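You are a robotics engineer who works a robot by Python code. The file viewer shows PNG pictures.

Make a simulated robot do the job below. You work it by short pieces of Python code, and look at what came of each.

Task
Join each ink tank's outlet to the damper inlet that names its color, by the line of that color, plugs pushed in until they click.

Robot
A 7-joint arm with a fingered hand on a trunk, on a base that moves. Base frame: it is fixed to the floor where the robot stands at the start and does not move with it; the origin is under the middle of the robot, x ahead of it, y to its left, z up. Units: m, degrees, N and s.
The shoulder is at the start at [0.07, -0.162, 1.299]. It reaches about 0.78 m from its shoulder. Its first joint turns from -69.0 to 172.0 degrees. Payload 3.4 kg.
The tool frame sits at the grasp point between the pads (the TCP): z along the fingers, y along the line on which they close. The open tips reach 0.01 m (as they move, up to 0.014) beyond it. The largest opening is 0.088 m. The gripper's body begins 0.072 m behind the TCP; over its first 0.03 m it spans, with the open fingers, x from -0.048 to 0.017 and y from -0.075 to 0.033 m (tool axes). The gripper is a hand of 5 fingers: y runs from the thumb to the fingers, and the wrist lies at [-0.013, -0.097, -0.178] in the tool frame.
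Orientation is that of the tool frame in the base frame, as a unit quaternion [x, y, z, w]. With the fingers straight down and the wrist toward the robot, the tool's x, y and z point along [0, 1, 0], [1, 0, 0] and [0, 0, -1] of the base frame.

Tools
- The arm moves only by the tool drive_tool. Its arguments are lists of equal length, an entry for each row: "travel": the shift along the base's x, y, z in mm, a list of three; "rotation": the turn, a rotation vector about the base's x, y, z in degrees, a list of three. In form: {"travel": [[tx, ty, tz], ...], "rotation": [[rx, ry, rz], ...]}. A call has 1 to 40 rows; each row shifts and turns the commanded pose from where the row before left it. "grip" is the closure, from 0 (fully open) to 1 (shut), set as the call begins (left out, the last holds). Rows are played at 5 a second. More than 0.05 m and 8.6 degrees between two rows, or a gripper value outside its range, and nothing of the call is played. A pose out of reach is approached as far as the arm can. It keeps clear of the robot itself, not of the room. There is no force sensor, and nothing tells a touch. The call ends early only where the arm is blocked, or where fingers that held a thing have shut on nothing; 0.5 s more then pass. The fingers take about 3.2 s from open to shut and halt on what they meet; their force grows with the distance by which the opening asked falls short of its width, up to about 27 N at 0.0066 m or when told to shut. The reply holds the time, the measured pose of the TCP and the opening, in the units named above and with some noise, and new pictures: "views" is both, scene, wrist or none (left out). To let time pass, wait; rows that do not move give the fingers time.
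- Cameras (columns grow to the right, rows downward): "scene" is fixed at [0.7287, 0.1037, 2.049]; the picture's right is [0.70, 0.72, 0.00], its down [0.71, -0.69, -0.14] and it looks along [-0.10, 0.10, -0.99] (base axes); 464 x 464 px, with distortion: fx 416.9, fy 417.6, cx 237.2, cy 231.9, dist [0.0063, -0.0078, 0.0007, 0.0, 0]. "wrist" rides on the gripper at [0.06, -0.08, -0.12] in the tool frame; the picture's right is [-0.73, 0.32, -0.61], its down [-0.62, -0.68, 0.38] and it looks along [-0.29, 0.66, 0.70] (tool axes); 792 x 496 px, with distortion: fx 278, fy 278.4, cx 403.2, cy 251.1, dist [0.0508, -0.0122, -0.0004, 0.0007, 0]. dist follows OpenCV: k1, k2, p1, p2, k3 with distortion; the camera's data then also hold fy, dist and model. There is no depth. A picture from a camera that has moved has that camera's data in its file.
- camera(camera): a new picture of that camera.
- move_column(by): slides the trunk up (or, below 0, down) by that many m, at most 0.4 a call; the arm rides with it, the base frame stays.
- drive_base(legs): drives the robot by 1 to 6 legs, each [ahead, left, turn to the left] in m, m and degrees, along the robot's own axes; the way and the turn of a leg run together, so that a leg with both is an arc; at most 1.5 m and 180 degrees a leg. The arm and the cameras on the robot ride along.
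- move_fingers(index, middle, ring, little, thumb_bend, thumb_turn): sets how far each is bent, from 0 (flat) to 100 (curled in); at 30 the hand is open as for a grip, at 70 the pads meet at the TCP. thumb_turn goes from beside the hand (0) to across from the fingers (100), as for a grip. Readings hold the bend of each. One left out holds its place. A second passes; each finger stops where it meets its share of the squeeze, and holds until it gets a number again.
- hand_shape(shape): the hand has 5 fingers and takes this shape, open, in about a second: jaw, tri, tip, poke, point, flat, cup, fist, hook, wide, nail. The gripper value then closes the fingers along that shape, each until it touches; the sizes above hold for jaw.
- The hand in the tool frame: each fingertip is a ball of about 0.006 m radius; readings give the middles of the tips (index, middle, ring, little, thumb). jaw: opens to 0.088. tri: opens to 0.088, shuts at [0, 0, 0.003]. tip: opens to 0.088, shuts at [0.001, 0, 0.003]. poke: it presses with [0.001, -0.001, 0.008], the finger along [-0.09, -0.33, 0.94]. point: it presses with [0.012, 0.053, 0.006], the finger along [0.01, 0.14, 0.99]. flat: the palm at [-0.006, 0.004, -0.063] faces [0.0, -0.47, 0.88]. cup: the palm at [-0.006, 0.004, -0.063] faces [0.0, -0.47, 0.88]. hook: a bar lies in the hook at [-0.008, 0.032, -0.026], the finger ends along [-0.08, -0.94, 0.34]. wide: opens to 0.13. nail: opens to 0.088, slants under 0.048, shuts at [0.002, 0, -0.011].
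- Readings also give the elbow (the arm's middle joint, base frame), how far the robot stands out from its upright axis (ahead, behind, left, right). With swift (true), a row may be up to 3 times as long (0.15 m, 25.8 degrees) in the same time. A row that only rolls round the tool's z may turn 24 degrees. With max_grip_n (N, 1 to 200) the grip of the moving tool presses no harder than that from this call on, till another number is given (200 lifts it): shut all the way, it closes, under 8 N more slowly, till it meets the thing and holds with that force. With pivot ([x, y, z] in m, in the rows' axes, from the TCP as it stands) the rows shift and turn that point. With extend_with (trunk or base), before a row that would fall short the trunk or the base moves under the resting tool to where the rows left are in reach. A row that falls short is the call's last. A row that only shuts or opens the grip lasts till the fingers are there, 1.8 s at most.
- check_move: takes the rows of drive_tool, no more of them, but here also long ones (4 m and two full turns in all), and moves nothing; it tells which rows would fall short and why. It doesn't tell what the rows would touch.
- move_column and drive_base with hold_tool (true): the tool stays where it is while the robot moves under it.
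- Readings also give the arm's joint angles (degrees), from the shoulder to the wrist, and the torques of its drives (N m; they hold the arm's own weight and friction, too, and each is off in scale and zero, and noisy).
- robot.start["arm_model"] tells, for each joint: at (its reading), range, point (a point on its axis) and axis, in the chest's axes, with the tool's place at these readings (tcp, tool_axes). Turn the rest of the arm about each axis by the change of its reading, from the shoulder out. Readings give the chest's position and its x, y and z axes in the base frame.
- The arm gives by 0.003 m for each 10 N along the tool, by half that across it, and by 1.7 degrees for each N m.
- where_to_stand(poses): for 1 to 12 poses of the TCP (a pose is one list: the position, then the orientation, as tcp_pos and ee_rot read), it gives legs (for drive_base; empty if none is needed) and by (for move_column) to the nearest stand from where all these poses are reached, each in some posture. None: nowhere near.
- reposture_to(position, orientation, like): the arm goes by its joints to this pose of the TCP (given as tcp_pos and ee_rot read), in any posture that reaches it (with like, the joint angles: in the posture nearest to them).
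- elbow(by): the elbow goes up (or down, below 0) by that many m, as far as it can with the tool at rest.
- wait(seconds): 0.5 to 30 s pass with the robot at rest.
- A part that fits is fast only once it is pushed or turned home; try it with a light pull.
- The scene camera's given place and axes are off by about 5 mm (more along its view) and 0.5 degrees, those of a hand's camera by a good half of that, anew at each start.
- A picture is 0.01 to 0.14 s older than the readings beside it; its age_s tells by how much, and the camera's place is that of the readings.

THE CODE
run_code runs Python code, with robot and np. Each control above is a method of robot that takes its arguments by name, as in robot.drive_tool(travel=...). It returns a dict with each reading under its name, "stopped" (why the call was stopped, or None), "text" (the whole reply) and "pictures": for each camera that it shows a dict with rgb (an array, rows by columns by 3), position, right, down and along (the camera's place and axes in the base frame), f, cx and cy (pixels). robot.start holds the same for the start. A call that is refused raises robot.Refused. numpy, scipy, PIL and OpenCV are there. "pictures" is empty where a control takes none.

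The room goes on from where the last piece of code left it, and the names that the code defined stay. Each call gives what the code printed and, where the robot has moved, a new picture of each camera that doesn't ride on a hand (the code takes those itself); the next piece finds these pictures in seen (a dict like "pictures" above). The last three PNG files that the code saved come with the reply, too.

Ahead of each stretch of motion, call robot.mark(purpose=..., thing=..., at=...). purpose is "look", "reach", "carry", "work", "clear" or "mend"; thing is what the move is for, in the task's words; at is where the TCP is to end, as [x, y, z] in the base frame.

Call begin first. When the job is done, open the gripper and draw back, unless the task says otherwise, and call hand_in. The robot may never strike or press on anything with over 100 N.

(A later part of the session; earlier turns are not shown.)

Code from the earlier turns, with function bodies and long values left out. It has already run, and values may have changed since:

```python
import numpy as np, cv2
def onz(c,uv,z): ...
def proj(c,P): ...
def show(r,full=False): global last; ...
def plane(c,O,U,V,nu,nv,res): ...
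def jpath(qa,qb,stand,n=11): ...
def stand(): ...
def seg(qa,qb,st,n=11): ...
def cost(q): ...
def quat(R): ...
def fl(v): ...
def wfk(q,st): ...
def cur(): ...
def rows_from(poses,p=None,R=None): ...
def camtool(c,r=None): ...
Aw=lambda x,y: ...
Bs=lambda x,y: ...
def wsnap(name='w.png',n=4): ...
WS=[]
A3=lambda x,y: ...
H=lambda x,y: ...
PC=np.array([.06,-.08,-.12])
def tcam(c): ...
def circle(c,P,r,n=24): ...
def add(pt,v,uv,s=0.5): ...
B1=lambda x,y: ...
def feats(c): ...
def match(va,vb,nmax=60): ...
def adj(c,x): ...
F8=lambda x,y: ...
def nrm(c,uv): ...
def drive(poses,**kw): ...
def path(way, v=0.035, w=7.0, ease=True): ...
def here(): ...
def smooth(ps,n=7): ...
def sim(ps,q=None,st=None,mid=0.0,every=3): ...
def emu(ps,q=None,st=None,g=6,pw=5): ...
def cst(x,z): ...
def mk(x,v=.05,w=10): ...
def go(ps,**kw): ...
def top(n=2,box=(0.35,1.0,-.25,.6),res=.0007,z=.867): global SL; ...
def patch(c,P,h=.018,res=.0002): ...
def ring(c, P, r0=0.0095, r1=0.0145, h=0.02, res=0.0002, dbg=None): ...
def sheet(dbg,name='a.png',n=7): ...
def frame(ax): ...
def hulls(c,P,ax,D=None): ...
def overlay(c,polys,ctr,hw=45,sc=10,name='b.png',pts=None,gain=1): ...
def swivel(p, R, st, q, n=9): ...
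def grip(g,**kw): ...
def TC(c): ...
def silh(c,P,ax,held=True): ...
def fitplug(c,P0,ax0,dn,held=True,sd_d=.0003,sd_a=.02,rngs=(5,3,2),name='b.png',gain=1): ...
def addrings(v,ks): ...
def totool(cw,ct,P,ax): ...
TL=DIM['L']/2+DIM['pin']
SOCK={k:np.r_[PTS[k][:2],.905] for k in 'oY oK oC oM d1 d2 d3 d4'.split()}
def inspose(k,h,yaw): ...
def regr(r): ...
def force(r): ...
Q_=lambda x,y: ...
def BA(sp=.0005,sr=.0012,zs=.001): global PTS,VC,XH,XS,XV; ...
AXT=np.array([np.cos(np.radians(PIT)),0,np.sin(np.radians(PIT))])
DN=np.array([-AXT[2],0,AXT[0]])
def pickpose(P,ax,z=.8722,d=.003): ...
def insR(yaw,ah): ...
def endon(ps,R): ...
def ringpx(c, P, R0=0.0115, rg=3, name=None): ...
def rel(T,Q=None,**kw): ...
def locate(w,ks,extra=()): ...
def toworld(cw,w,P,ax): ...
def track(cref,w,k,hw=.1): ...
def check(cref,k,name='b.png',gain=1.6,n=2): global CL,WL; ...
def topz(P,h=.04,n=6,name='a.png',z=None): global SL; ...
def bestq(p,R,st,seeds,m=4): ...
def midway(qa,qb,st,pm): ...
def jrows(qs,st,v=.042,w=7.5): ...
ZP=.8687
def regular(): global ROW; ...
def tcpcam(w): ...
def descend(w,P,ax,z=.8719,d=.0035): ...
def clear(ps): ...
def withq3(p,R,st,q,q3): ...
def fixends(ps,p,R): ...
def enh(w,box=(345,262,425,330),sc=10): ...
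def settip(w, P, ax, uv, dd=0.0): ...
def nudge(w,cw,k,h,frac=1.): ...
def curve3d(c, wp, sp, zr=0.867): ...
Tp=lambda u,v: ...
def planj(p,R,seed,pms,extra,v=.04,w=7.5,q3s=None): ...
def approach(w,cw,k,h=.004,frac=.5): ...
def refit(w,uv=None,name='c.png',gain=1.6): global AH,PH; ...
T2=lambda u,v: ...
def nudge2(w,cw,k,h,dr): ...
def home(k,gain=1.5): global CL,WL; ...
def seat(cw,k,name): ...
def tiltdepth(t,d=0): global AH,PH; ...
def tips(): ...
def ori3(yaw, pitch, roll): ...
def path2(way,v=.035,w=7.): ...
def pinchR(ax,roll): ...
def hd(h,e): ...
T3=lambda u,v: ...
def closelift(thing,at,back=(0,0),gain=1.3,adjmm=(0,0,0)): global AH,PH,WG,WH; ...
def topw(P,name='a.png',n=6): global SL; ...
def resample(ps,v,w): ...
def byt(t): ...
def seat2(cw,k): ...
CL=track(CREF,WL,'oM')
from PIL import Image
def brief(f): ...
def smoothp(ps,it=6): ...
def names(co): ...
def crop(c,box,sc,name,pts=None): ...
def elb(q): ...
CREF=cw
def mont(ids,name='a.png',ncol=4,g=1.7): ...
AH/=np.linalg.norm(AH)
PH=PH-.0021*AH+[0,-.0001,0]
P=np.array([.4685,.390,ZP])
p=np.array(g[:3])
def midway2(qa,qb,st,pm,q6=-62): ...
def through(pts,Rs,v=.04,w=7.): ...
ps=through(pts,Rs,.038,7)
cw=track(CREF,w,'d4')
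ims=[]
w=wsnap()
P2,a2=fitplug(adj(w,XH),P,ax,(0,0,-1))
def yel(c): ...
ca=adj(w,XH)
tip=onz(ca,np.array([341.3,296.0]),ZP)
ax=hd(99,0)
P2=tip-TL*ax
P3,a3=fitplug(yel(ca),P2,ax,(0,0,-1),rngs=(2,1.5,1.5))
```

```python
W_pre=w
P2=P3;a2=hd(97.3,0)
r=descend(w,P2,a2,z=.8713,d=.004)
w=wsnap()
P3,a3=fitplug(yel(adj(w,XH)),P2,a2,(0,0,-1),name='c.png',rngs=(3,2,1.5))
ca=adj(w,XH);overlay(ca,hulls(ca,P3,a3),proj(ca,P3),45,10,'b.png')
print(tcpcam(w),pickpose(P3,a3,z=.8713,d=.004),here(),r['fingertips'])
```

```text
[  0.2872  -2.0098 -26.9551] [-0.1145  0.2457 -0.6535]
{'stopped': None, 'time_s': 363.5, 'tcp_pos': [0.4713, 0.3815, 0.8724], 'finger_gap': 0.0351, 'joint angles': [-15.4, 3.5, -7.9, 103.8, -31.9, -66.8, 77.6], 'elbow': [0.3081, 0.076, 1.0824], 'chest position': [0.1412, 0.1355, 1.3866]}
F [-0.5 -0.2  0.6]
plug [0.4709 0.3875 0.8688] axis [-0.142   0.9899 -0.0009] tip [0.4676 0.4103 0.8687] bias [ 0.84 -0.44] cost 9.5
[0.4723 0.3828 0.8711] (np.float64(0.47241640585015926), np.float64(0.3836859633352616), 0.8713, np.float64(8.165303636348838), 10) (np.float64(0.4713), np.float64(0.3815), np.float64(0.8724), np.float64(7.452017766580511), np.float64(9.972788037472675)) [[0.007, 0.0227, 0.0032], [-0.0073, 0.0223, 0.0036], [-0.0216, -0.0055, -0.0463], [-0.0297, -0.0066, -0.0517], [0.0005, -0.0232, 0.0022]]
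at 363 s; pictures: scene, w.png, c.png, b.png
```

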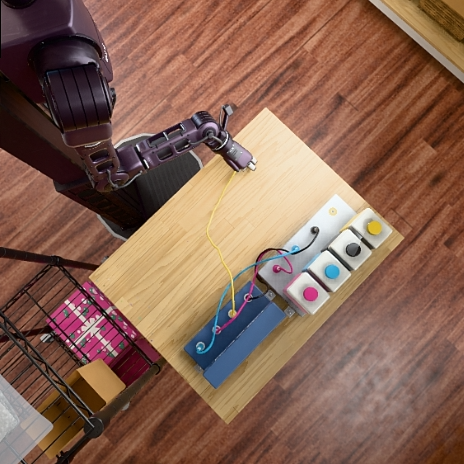

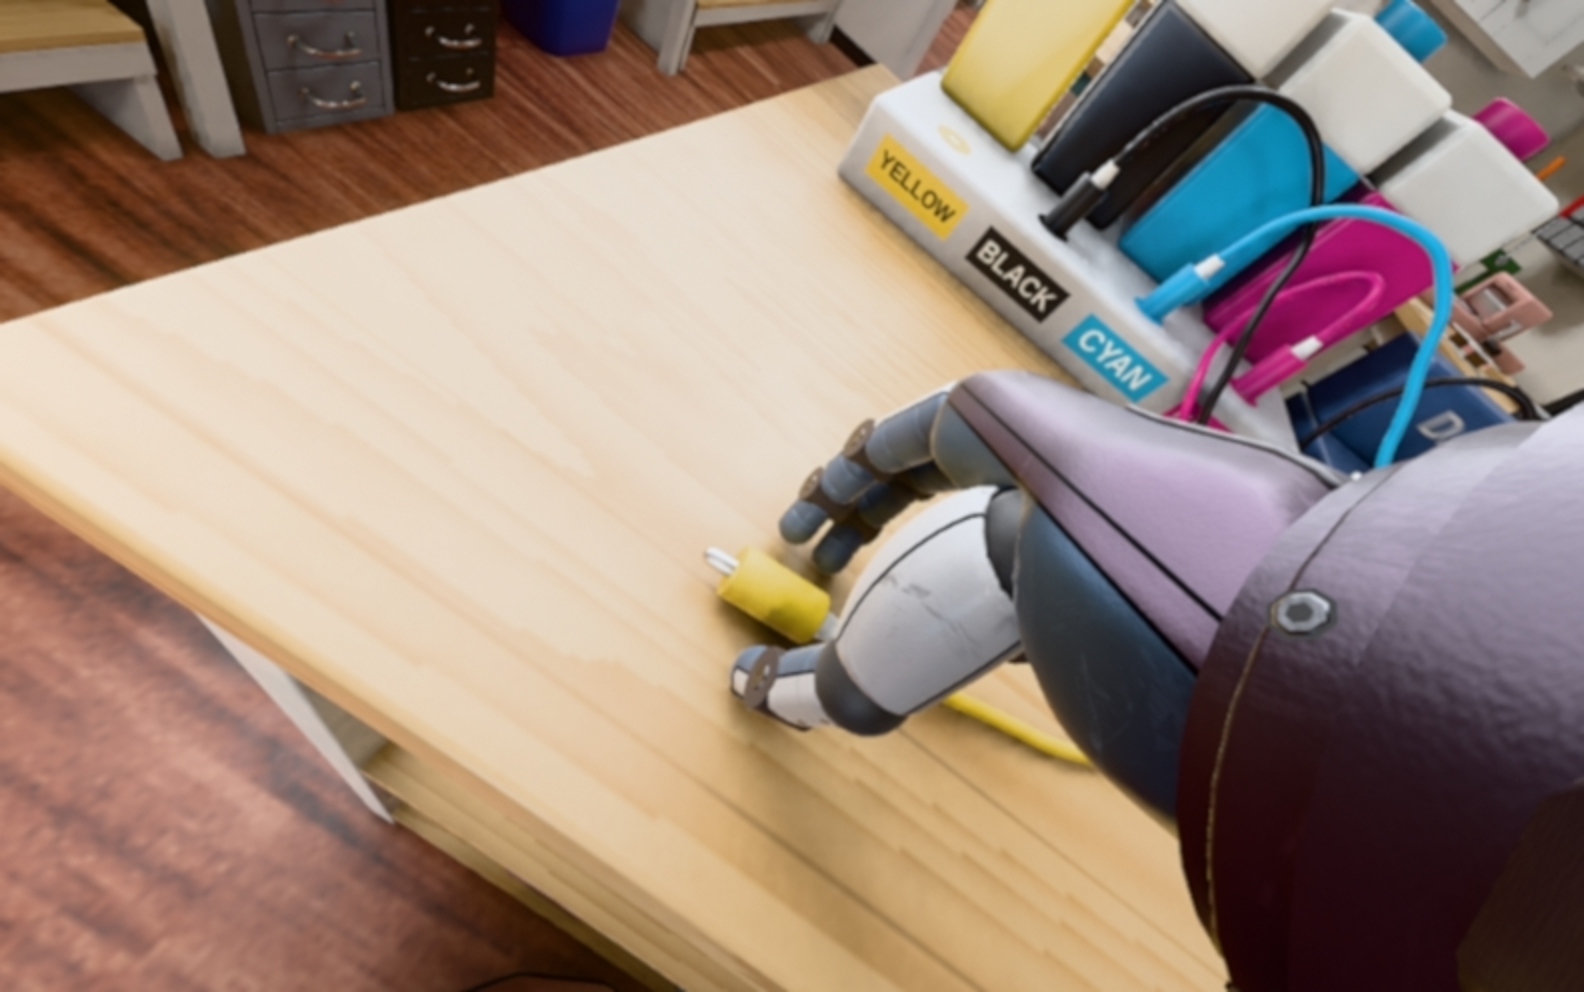

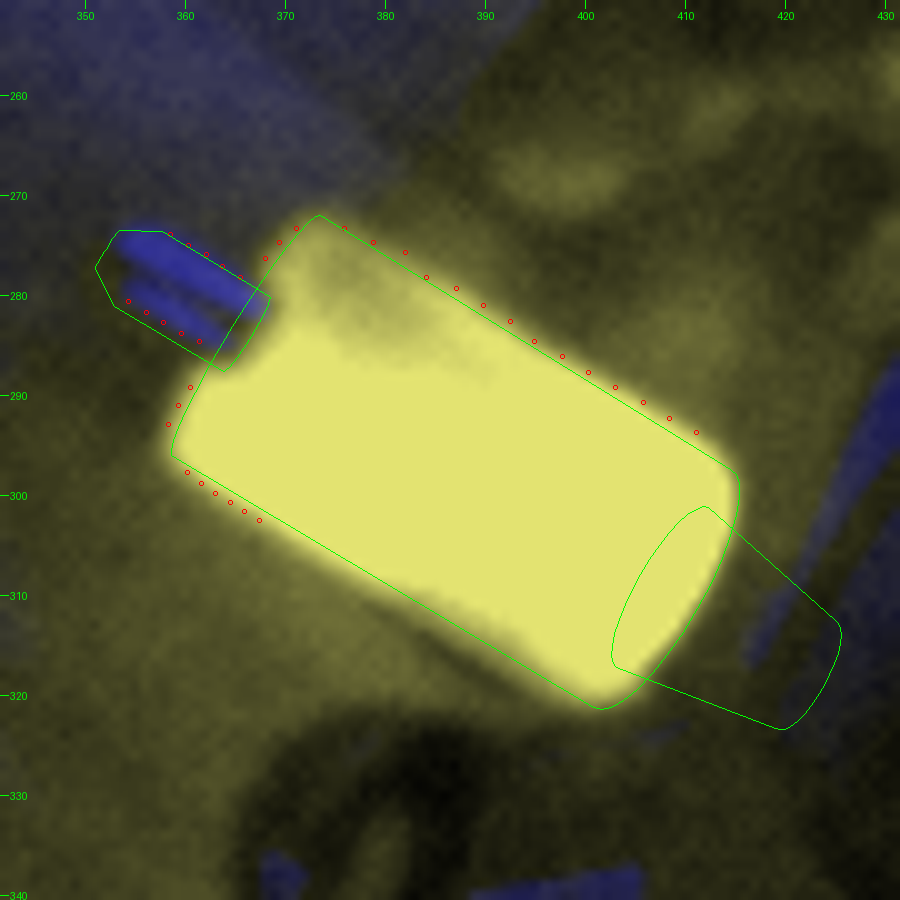

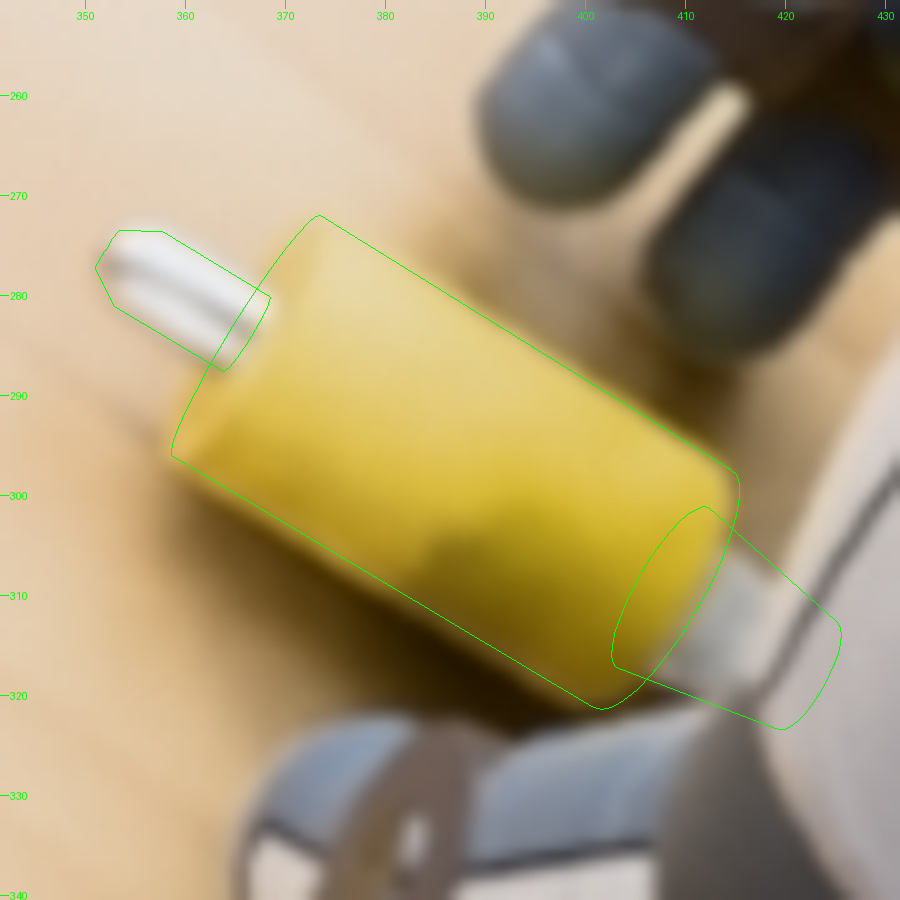

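```python
closelift('yellow line, tank-end plug',SOCK['oY']+[0,0,.018],(16,-2),adjmm=(0,1.1,-.8))
print(PH,AH,last['finger_gap'])
Pg,Ag=fitplug(yel(TC(WG)),np.array([.0038,-.001,.0033]),AXT,DN,rngs=(4,2,1.5),name=None)
Ph,Ah=fitplug(yel(TC(WH)),Pg,Ag,DN,rngs=(3,2,1.5),name='c.png')
ct=TC(WH);overlay(ct,hulls(ct,Ph,Ah),proj(ct,Ph),45,10,'b.png')
```

```text
{'stopped': None, 'time_s': 364.1, 'tcp_pos': [0.4699, 0.384, 0.8713], 'finger_gap': 0.0253, 'joint angles': [-15.3, 3.4, -8.0, 103.4, -32.0, -66.6, 77.7], 'elbow': [0.3047, 0.0792, 1.0818], 'chest position': [0.1411, 0.1355, 1.3866]}
F [0.  0.  0.2]
{'stopped': None, 'time_s': 365.1, 'tcp_pos': [0.4698, 0.384, 0.8714], 'finger_gap': 0.0137, 'joint angles': [-15.3, 3.4, -8.0, 103.5, -32.0, -66.6, 77.7], 'elbow': [0.3047, 0.0792, 1.0818], 'chest position': [0.141, 0.1354, 1.3866]}
[[0.0077, 0.007, 0.0042], [-0.0076, 0.0106, 0.003], [-0.0216, -0.0055, -0.0463], [-0.0297, -0.0066, -0.0517], [-0.0007, -0.018, 0.0014]] [2.42, 0.24, 0.74, 4.88, -0.32, 0.27, -0.11]
[[0.0077, 0.007, 0.0042], [-0.0076, 0.0106, 0.003], [-0.0216, -0.0055, -0.0463], [-0.0297, -0.0066, -0.0517], [-0.0007, -0.018, 0.0014]]
z 0.8713614350294894 0.8715999999999999 [0.4704 0.3838 0.8711]
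plug [ 0.0042 -0.0028  0.0035] axis [0.9812 0.0794 0.1757] tip [ 0.0268 -0.001   0.0075] bias [-0.69 -0.  ] cost 31.0
{'stopped': None, 'time_s': 366.2, 'tcp_pos': [0.488, 0.3817, 0.8998], 'finger_gap': 0.0117, 'joint angles': [-14.9, 5.1, -6.0, 109.3, -28.1, -71.1, 73.2], 'elbow': [0.3179, 0.0758, 1.0829], 'chest position': [0.1418, 0.1352, 1.3862]}
F [-0.1  0.3 -0.1]
plug [ 0.0038 -0.0027  0.0034] axis [ 0.9847 -0.0135  0.1736] tip [ 0.0264 -0.003   0.0074] bias [ 0.68 -0.25] cost 4.5
[[0.0071, 0.0067, 0.0028], [-0.0075, 0.0099, 0.0018], [-0.0199, -0.0064, -0.0527], [-0.0297, -0.0057, -0.0583], [-0.0004, -0.0151, 0.0016]]
[ 0.0038 -0.0027  0.0034] [ 0.9847 -0.0135  0.1736] 0.0117
plug [ 0.0039 -0.0042  0.0033] axis [ 0.9812 -0.0724  0.179 ] tip [ 0.0265 -0.0058  0.0074] bias [ 0.22 -0.99] cost 24.1
plug [ 0.0034 -0.0026  0.0032] axis [ 0.9837 -0.0233  0.1781] tip [ 0.026  -0.0031  0.0073] bias [1.   0.11] cost 13.3
at 366 s; pictures: scene, c.png, b.png
```

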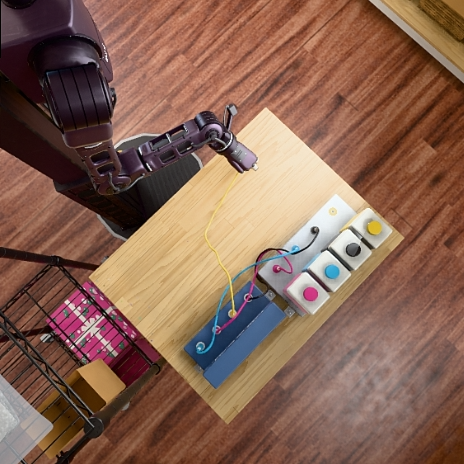

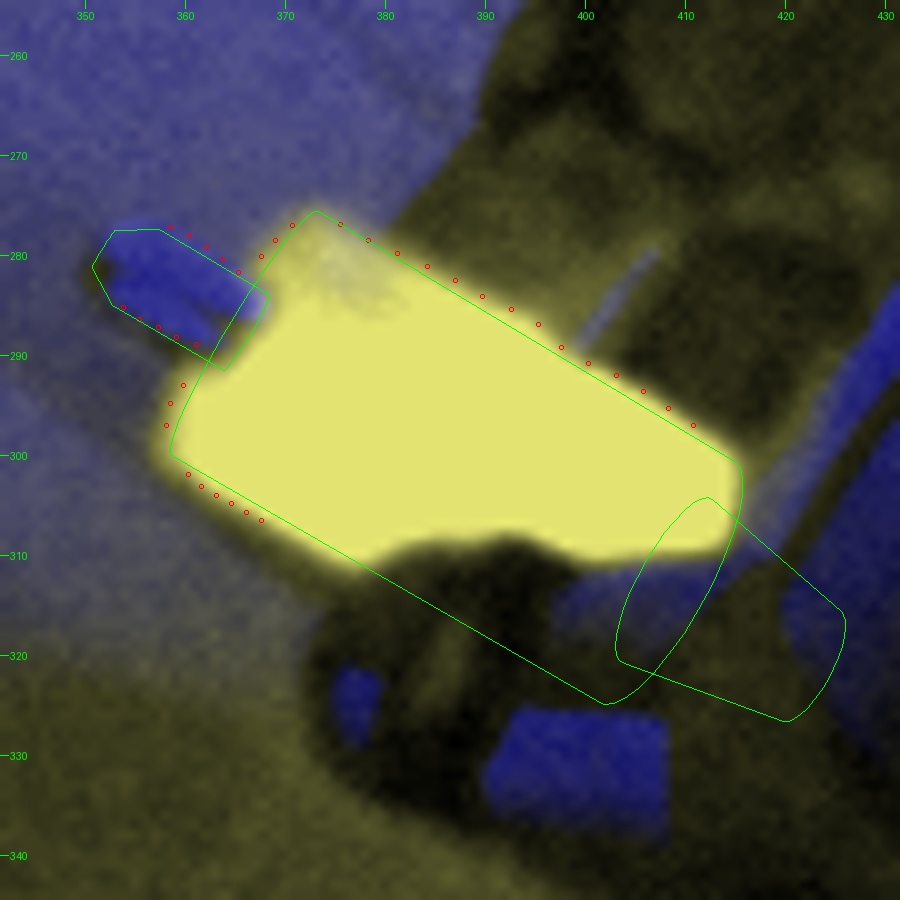

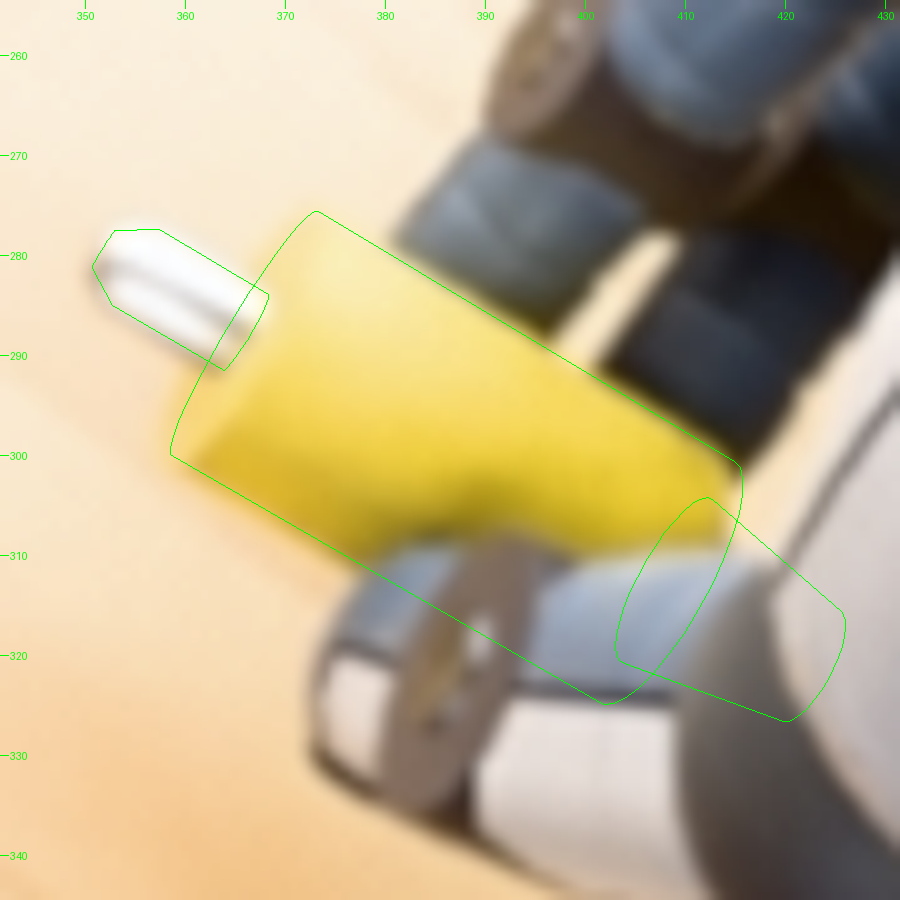

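```python
W=wsnap(None,4)
PH,AH=fitplug(TC(W),PH,AH,DN,rngs=(2,1.5,1.5),gain=1.0)
PH0,AH0=PH.copy(),AH.copy()
AH=AH*[1,0,1];AH/=np.linalg.norm(AH)
k='oY';st=stand();h=here();print(h)
for YAW in(72,80,90):
    p,R=inspose(k,-.012,YAW)
    q=withq3(p,R,st,np.array([21,20,-20,41,-85,-39,40.]),-20);print(YAW,q.round(0),np.linalg.norm(wfk(q,st)[0]-p).round(4))
YAW=78
p,R=inspose(k,.032,YAW);print(p)
ps=endon(path([h,(.555,.392,.935,26,-14),(.665,.42,.968,56,-56),(*p,YAW,-80)],v=.028,w=6.5),R)
print(len(ps),robot.check_move(**rows_from(ps+[(p-[0,0,.045],R)]))['text'].split('\n')[0])
for x,Q in ps:print(x.round(3),'cam',(x+Q@PC).round(3),'dist',np.linalg.norm(x-.02*Q[:,0]-SOCK['d2']-[0,0,.04]).round(3))
print(brief(locate));print(brief(track))
```

```text
plug [ 0.0038 -0.0027  0.0034] axis [ 0.9851 -0.018   0.1711] tip [ 0.0265 -0.0031  0.0073] bias [ 0.66 -0.4 ] cost 4.4
(np.float64(0.488), np.float64(0.3817), np.float64(0.8998), np.float64(7.613094175659414), np.float64(9.971281600758726))
72 [ 26.  17. -20.  33. -86. -46.  46.] 0.0
80 [ 20.  21. -20.  42. -88. -40.  46.] 0.0
90 [ 15.  25. -20.  47. -97. -33.  55.] 0.0
[0.7565 0.4513 0.9648]
20 every row is in reach
[0.493 0.382 0.903] cam [0.407 0.411 1.03 ] dist 0.414
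[0.502 0.383 0.908] cam [0.414 0.416 1.033] dist 0.407
[0.516 0.385 0.916] cam [0.423 0.422 1.036] dist 0.399
[0.531 0.388 0.924] cam [0.432 0.428 1.038] dist 0.391
[0.545 0.39  0.931] cam [0.439 0.432 1.038] dist 0.384
[0.558 0.393 0.936] cam [0.446 0.436 1.036] dist 0.379
[0.572 0.395 0.942] cam [0.453 0.439 1.033] dist 0.375
[0.585 0.398 0.947] cam [0.459 0.441 1.03 ] dist 0.372
[0.598 0.401 0.953] cam [0.465 0.442 1.025] dist 0.371
[0.611 0.405 0.958] cam [0.472 0.441 1.019] dist 0.37
[0.624 0.408 0.962] cam [0.479 0.439 1.012] dist 0.37
[0.637 0.412 0.965] cam [0.488 0.437 1.004] dist 0.371
[0.652 0.416 0.967] cam [0.499 0.433 0.995] dist 0.372
[0.667 0.421 0.968] cam [0.512 0.427 0.984] dist 0.374
[0.683 0.426 0.968] cam [0.527 0.422 0.972] dist 0.377
[0.701 0.431 0.968] cam [0.545 0.416 0.961] dist 0.381
[0.719 0.438 0.967] cam [0.566 0.41  0.95 ] dist 0.386
[0.737 0.444 0.966] cam [0.589 0.405 0.938] dist 0.392
[0.75  0.449 0.965] cam [0.605 0.401 0.93 ] dist 0.397
[0.756 0.451 0.965] cam [0.614 0.4   0.926] dist 0.399
adj + NULL w XH call2 =>c; ks get_iter k swap build_list0 swap get_iter for_iter =>k; SOCK k [] ringpx + NULL c SOCK k [] 4 ('rg',) call_kw 0 [] build_tupl2 list_appen jump_backw end_for pop_top swap =>k; list + NULL extra call1 + =>ob; least_squares + NULL c ob build_tupl2 <code> make_funct set_functi np zeros + NULL|self 6 call1 call2 =>s; print + NULL 'pose corr' s x round + NULL|self 2 call1 'res' s fun None -6 binary_sli 0.35 * round + NULL|self 1 call1 call4 pop_top adj + NULL c s x 1000 / call2 return_val swap pop_top swap =>k; reraise
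adj + NULL w XH call2 =>c; 0.0003 =>res; int + NULL 2 hw * res / call1 =>nu; 110 =>nv; SOCK k [] build_list0 (-0.0303, 0, -0.0045) list_exten + hw ROW * - =>O; np array + NULL|self build_list0 (0, 0, -1.0) list_exten call1 =>Vv; range + NULL 2 call1 get_iter extended_a for_iter =>it; cref, c build_tupl2 get_iter x swap build_list0 swap get_iter for_iter =>x; cv2 cvtColor + NULL|self np array + NULL|self plane + NULL x O ROW Vv nu, nv res call7 call1 cv2 COLOR_RGB2GRAY call2 astype + NULL|self np float32 call1 list_appen jump_backw end_for pop_top swap =>x; unpack_seq =>a, b; a, b build_tupl2 get_iter x swap build_list0 swap get_iter for_iter =>x; np clip + NULL|self 128 cv2 GaussianBlur + NULL|self x (0, 0) 1.2 call3 cv2 GaussianBlur + NULL|self x (0, 0) 10 call3 5 + / 1 - 150 * + 0 255 call3 astype + NULL|self np uint8 call1 list_appen jump_backw end_for pop_top swap =>x; unpack_seq =>a, b; cv2 goodFeaturesToTrack + NULL|self a 80 0.05 10 7 ('blockSize',) call_kw =>p0, p0; p0 None None build_slic2 0 1 build_tupl3 [] 12 compare_op p0 None None build_slic2 0 1 build_tupl3 [] nv 12 - compare_op & [] =>p0; cv2 calcOpticalFlowPyrLK + NULL|self a, b p0 None (25, 25) 2 ('winSize', 'maxLevel') call_kw unpack_seq =>p1, ok; =>err; ok None None build_slic2 0 build_tupl2 [] 1 compare_op np linalg norm + NULL|self p1, p0 - 2 ('axis',) call_kw None None build_slic2 0 build_tupl2 [] 15 compare_op & =>m; O Vv m res build_tupl4 <code> make_funct set_functi =>f3; f3 p0 call1 =>X; proj + NULL c, f3 p1 call1 call2 =>U; adj + NULL w XH call2 =>c0; U X c0 build_tupl3 <code> make_funct set_functi =>f; least_squares + NULL f np zeros + NULL|self 6 call1 call2 =>s; adj + NULL c0 s x 1000 / call2 =>c; extended_a jump_backw end_for pop_top print + NULL 'track n' m sum + NULL|self call0 'corr' s x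 round + NULL|self 2 call1 'med res' np median + NULL|self np abs + NULL|self proj + NULL c X call2 U - call1 call1 round + NULL|self 2 call1 call6 pop_top c return_val swap pop_top swap =>x; reraise swap pop_top swap =>x; reraise
at 366 s; pictures: scene, b.png
```

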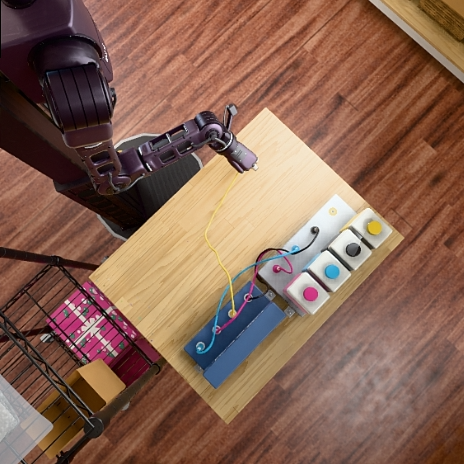

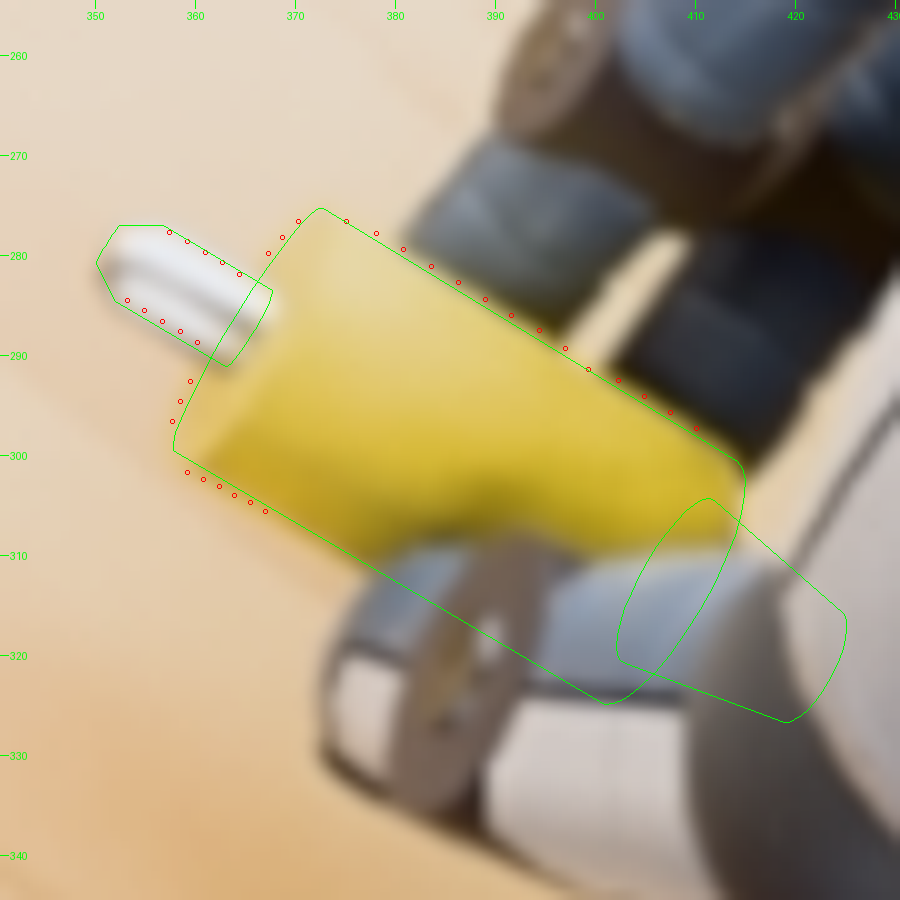

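```python
p,R=inspose(k,.038,YAW)
ps=endon(path([h,(.555,.392,.936,26,-14),(.665,.42,.972,56,-56),(*p,YAW,-80)],v=.028,w=6.5),R)
robot.mark(purpose='carry',thing='yellow line plug to the yellow tank outlet',at=fl(p-[0,0,.047]))
r=go(ps)
print(r['fingertips'],here())
```

```text
{'stopped': None, 'time_s': 370.9, 'tcp_pos': [0.7537, 0.453, 0.9707], 'finger_gap': 0.0118, 'joint angles': [14.7, 24.1, -17.8, 62.3, -68.5, -44.0, 23.6], 'elbow': [0.4634, 0.1753, 1.1192], 'chest position': [0.1428, 0.136, 1.3867]}
[[0.0071, 0.0067, 0.0028], [-0.0075, 0.0099, 0.0018], [-0.0204, -0.0033, -0.055], [-0.0311, -0.0049, -0.0586], [-0.0004, -0.015, 0.0019]] (np.float64(0.7537), np.float64(0.453), np.float64(0.9707), np.float64(77.57585969117316), np.float64(-79.67673889811351))
at 371 s; pictures: scene
```

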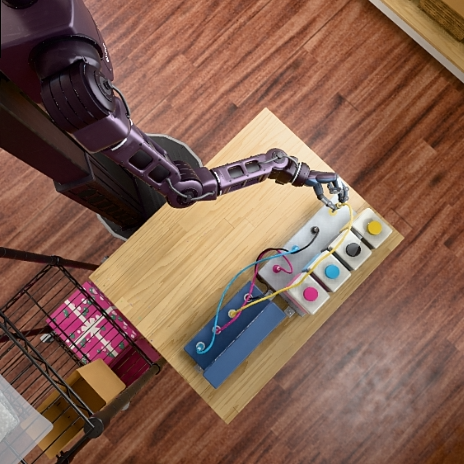

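```python
W=wsnap(n=8)
ct=TC(W);overlay(ct,hulls(ct,PH0,AH0),proj(ct,PH),45,10,'b.png',gain=1.0)
ca=adj(W,XH)
overlay(ca,[[proj(ca,SOCK[k]+r_*np.array([np.cos(a),np.sin(a),0])) for a in np.linspace(0,2*np.pi,40)] for r_ in(.011,)],proj(ca,SOCK[k]),32,14,'c.png',gain=.6)
Image.fromarray(np.hstack([np.array(Image.open('b.png'))[:896],np.array(Image.open('c.png'))])).save('b.png')
top()
Image.open('w.png').copy().save('w.png')
```

```text
at 371 s; pictures: b.png, a.png, w.png
```

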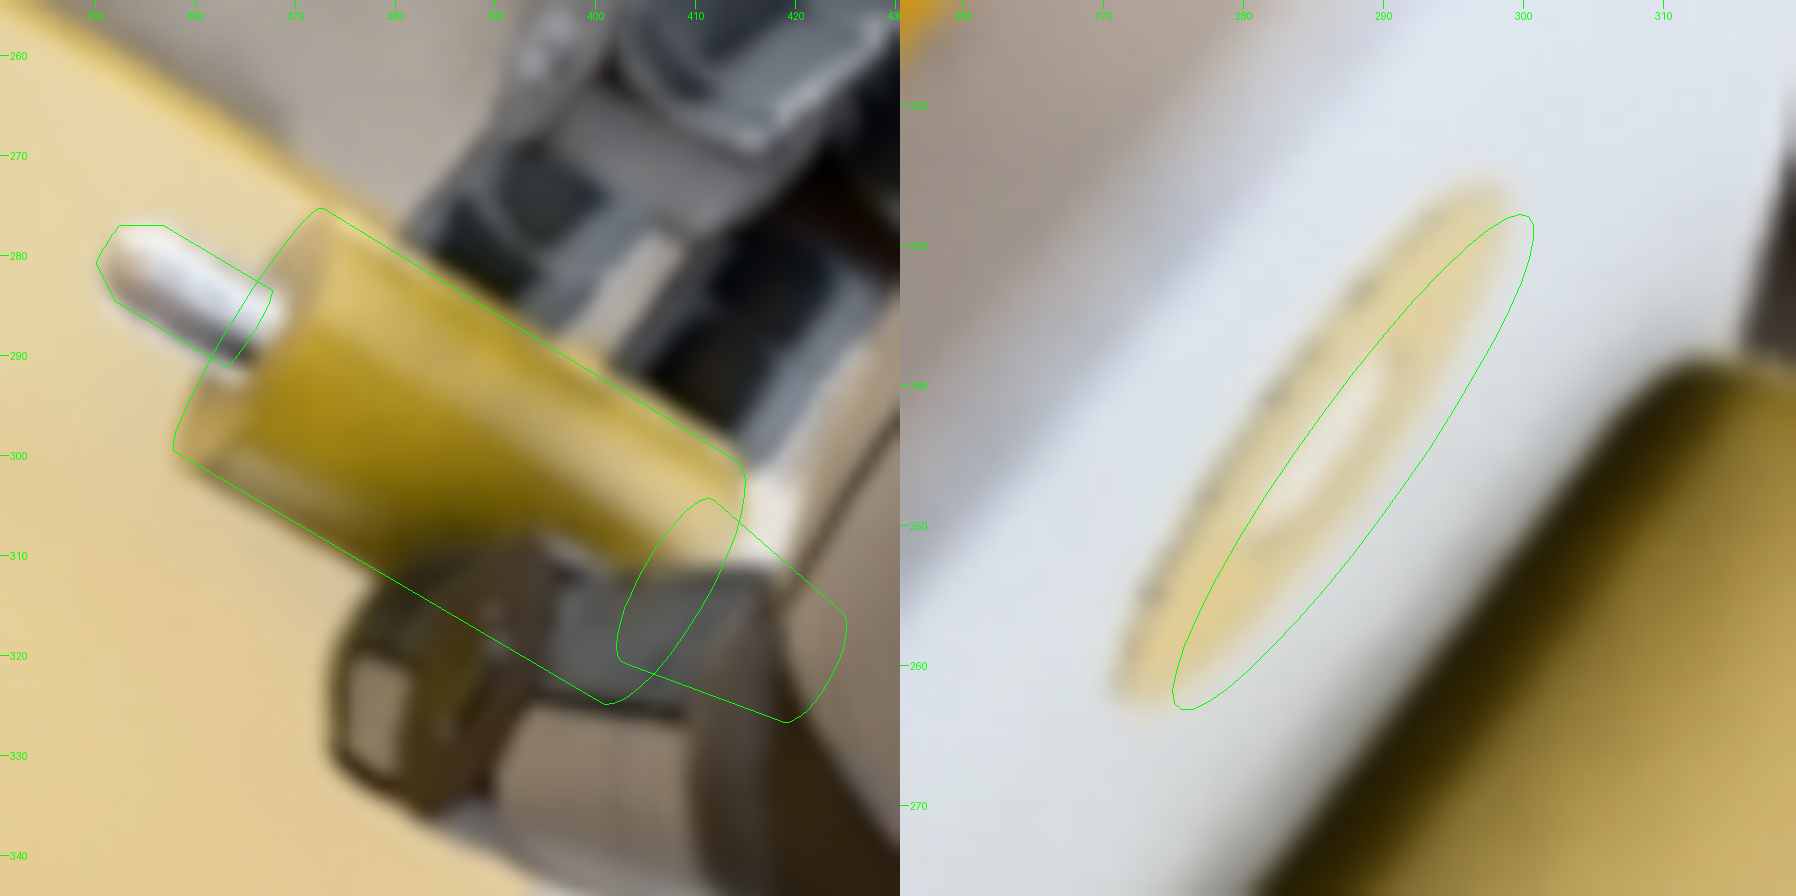

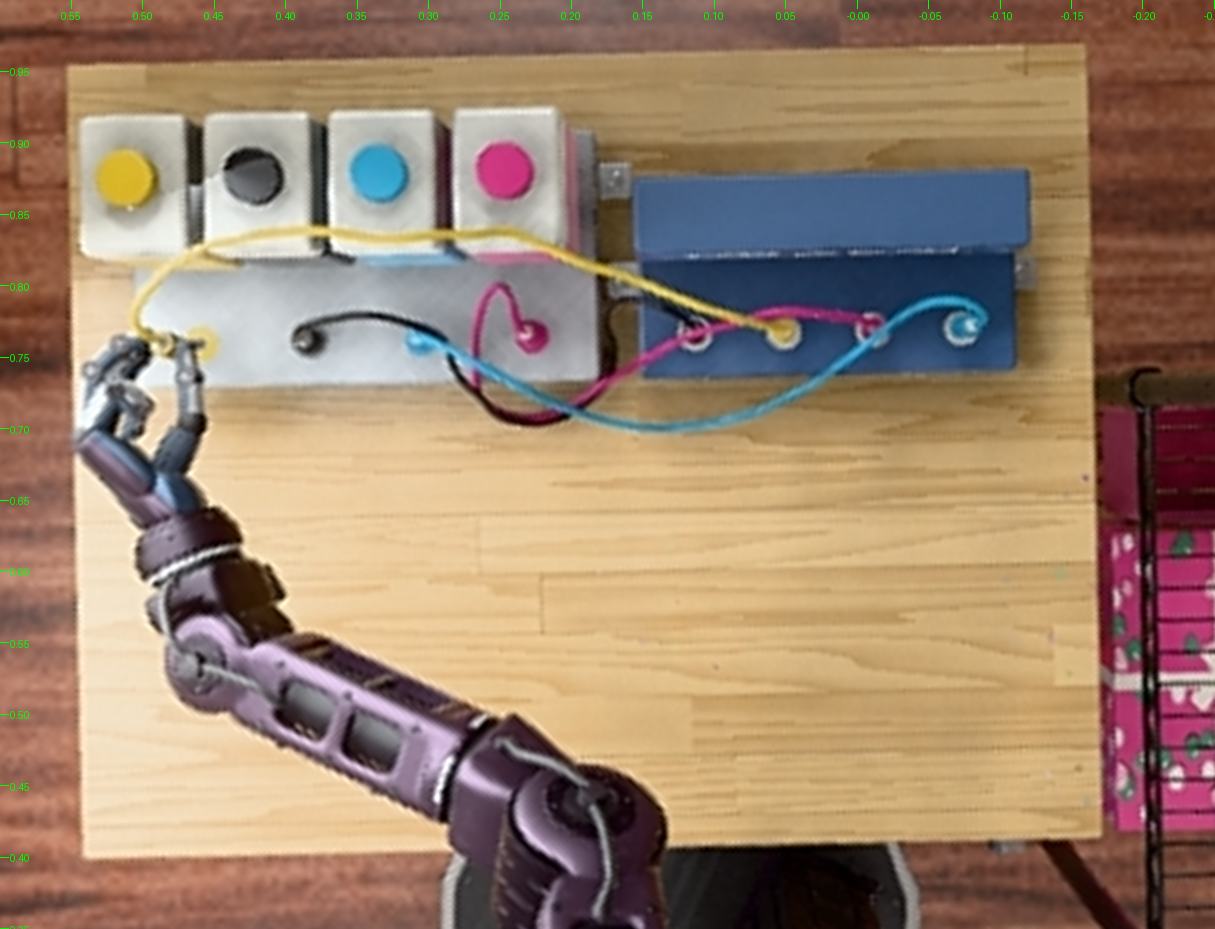

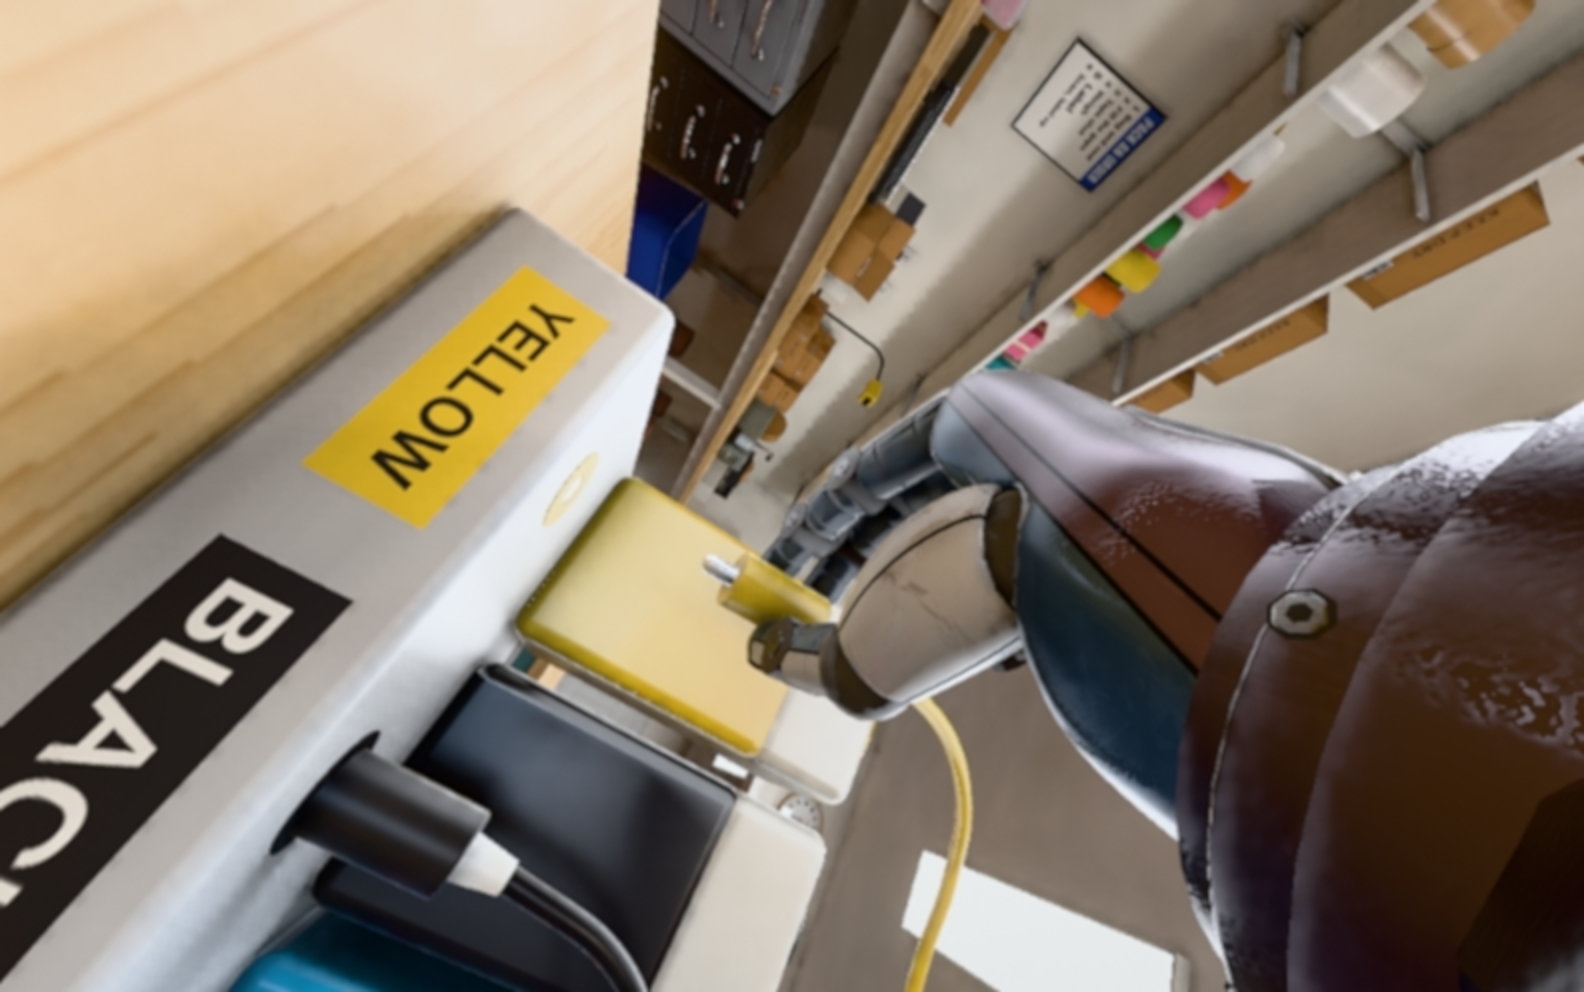

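```python
a=np.asarray(W['rgb']).astype(float)
sub=a[220:268,266:303];yv=np.clip((sub[...,0]-sub[...,2])-8,0,30)
vv,uu=np.mgrid[220:268,266:303]
dn_=np.array([.81,.585]);m=np.abs((uu-285.3)*dn_[0]+(vv-244.6)*dn_[1])<8
yv*=m;uv=np.array([(yv*uu).sum(),(yv*vv).sum()])/yv.sum();print(uv)
cw=locate(W,[],[(SOCK[k],uv+[.2,.15])]);print(cw['position'],adj(W,XH)['position'],tcpcam(W))
for i,kk in((21,'oK'),):
    c21=locate(WS[i],[kk])
    c2=track(c21,W,'oY');print(i,c2['position'],proj(c2,SOCK[k]))
    Pw,aw=toworld(c2,W,PH0,AH0);print('tip',(Pw+TL*aw-SOCK[k])*1000)
for i in(22,23,24,25,26,27,28):
    c2=track(adj(WS[i],XH),W,'oY');Pw,aw=toworld(c2,W,PH0,AH0);print(i,c2['position'],proj(c2,SOCK[k]),'tip',((Pw+TL*aw-SOCK[k])*1000).round(1))
Pw,aw=toworld(cw,W,PH0,AH0);print('direct tip',(Pw+TL*aw-SOCK[k])*1000,aw)
Ph=SOCK['oK']+[0,0,.0145]
overlay(cw,hulls(cw,Ph,np.array([0,0,-1.]))+[[proj(cw,SOCK['oK']+.011*np.array([np.cos(a),np.sin(a),0])) for a in np.linspace(0,2*np.pi,40)]],proj(cw,Ph),75,6,'b.png',gain=1.5)
```

```text
[284.6389 244.96  ]
pose corr [ 1.25  0.11  0.53  0.11 -1.35  0.02] res [0.2 0. ]
[0.6095 0.4007 0.9339] [0.6095 0.4    0.9327] [0.7546 0.4528 0.9698]
pose corr [-0.52  0.58 -0.18  0.51  0.54  0.25] res [-0.1  0.1]
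track n 35 corr [ 1.22  0.46  0.89  0.55 -0.51 -0.04] med res 0.06
21 [0.6099 0.4006 0.9341] [285.0918 244.3271]
tip [-1.7109  1.8297 38.5364]
track n 40 corr [ 1.47  0.66  1.68 -0.61 -1.35  0.28] med res 0.05
22 [0.6106 0.4009 0.9346] [283.6887 244.1784] tip [-1.1  2.4 39. ]
track n 38 corr [-0.39 -1.02  0.59 -0.38 -0.18 -0.97] med res 0.05
23 [0.6098 0.4009 0.932 ] [288.5907 247.5408] tip [-1.9  2.3 36.2]
track n 39 corr [ 1.35  0.01  0.85  0.68 -0.75 -0.89] med res 0.06
24 [0.6097 0.401  0.934 ] [284.7925 245.2616] tip [-2.   2.2 38.4]
track n 39 corr [ 0.61  0.    1.19 -0.28 -0.62 -0.17] med res 0.05
25 [0.6103 0.4008 0.9334] [286.0144 245.4399] tip [-1.4  2.2 37.8]
track n 40 corr [ 1.05  0.06  0.59 -0.53 -0.36  0.64] med res 0.06
26 [0.6096 0.4007 0.9337] [285.7355 245.3218] tip [-2.1  2.  38. ]
track n 39 corr [ 1.94  0.14  1.2  -1.5  -1.09  1.12] med res 0.05
27 [0.6098 0.4013 0.9346] [283.2493 245.3618] tip [-1.9  2.8 39. ]
track n 40 corr [ 1.96 -0.07  1.17 -1.57 -0.88  1.5 ] med res 0.06
28 [0.6097 0.4014 0.9345] [283.3227 245.7375] tip [-2.   2.9 38.8]
direct tip [-2.1932  2.0569 38.3872] [-0.0095 -0.009  -0.9999]
at 371 s; pictures: b.png
```

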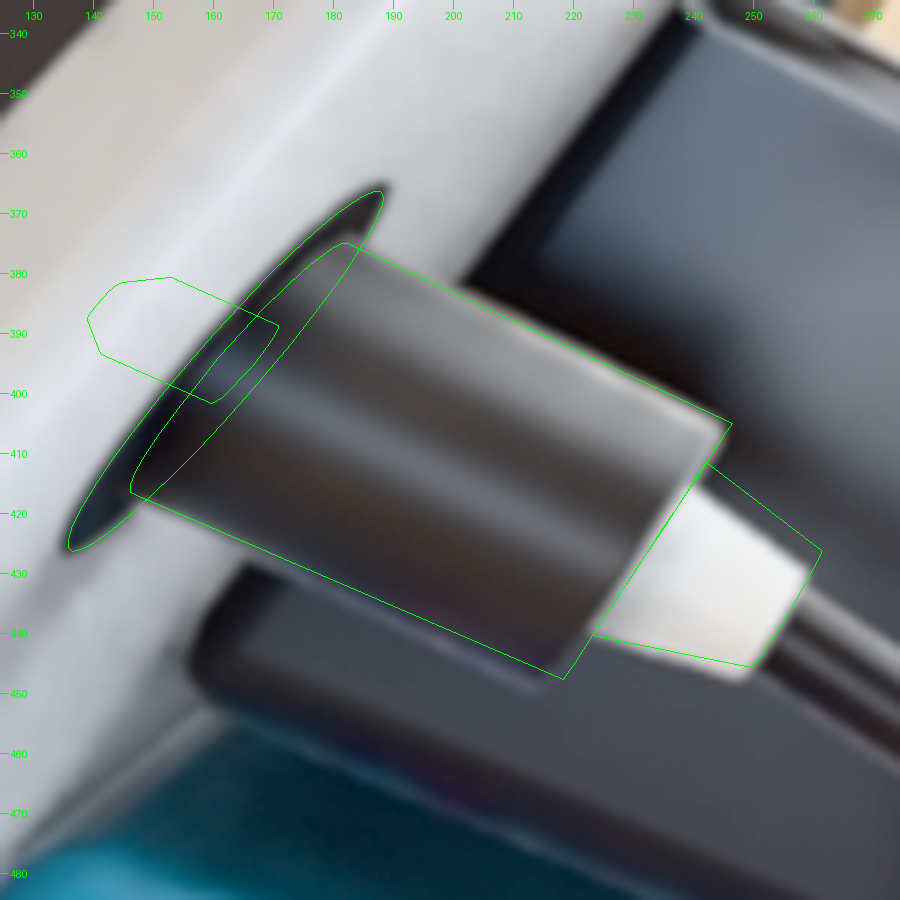

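```python
CREF=cw;PH,AH=PH0.copy(),AH0.copy()
S_true=SOCK[k].copy()
vd=(S_true-cw['position'])*[1,1,0];vd/=np.linalg.norm(vd)
SOCK[k]=S_true-.001*vd
try: r=approach(W,cw,k,h=.0045,frac=.5)
finally: SOCK[k]=S_true
```

```text
move [  1.2403  -2.3601 -33.8872] [ 0. -0.  0.] cam at home 0.880522562159964
{'stopped': None, 'time_s': 372.2, 'tcp_pos': [0.7579, 0.4491, 0.9375], 'finger_gap': 0.0118, 'joint angles': [18.3, 22.5, -21.5, 49.4, -77.6, -43.4, 37.1], 'elbow': [0.4646, 0.1944, 1.12], 'chest position': [0.1428, 0.1359, 1.3867]}
F [-1.6 -0.7  0.2]
at 372 s; pictures: scene
```

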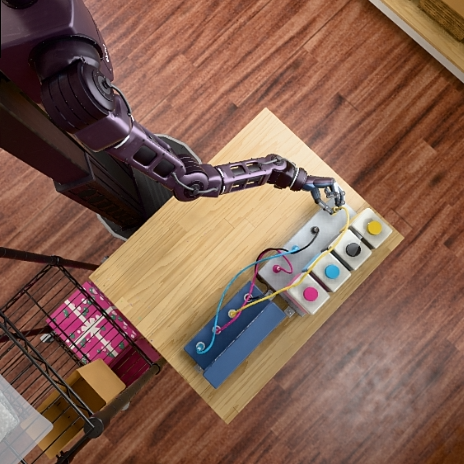

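```python
e=check(CREF,k,gain=1.0,n=4)
print('along view',e[:2]@vd[:2],'lateral',np.cross(vd,e)[2],r['fingertips'])
seat(CL,k,'c.png');topw(SOCK[k])
```

```text
track n 38 corr [ 0.28 -1.17  0.19  0.21 -0.87 -2.14] med res 0.03
tip-socket mm [ 0.44 -1.71  4.96] [-0.0046 -0.0151 -0.9999]
along view -0.0961876335914313 lateral -1.7644000045385575 [[0.0071, 0.0067, 0.0028], [-0.0075, 0.0099, 0.0018], [-0.0204, -0.0033, -0.055], [-0.0311, -0.0049, -0.0586], [-0.0004, -0.015, 0.0019]]
at 372 s; pictures: b.png, c.png, a.png
```

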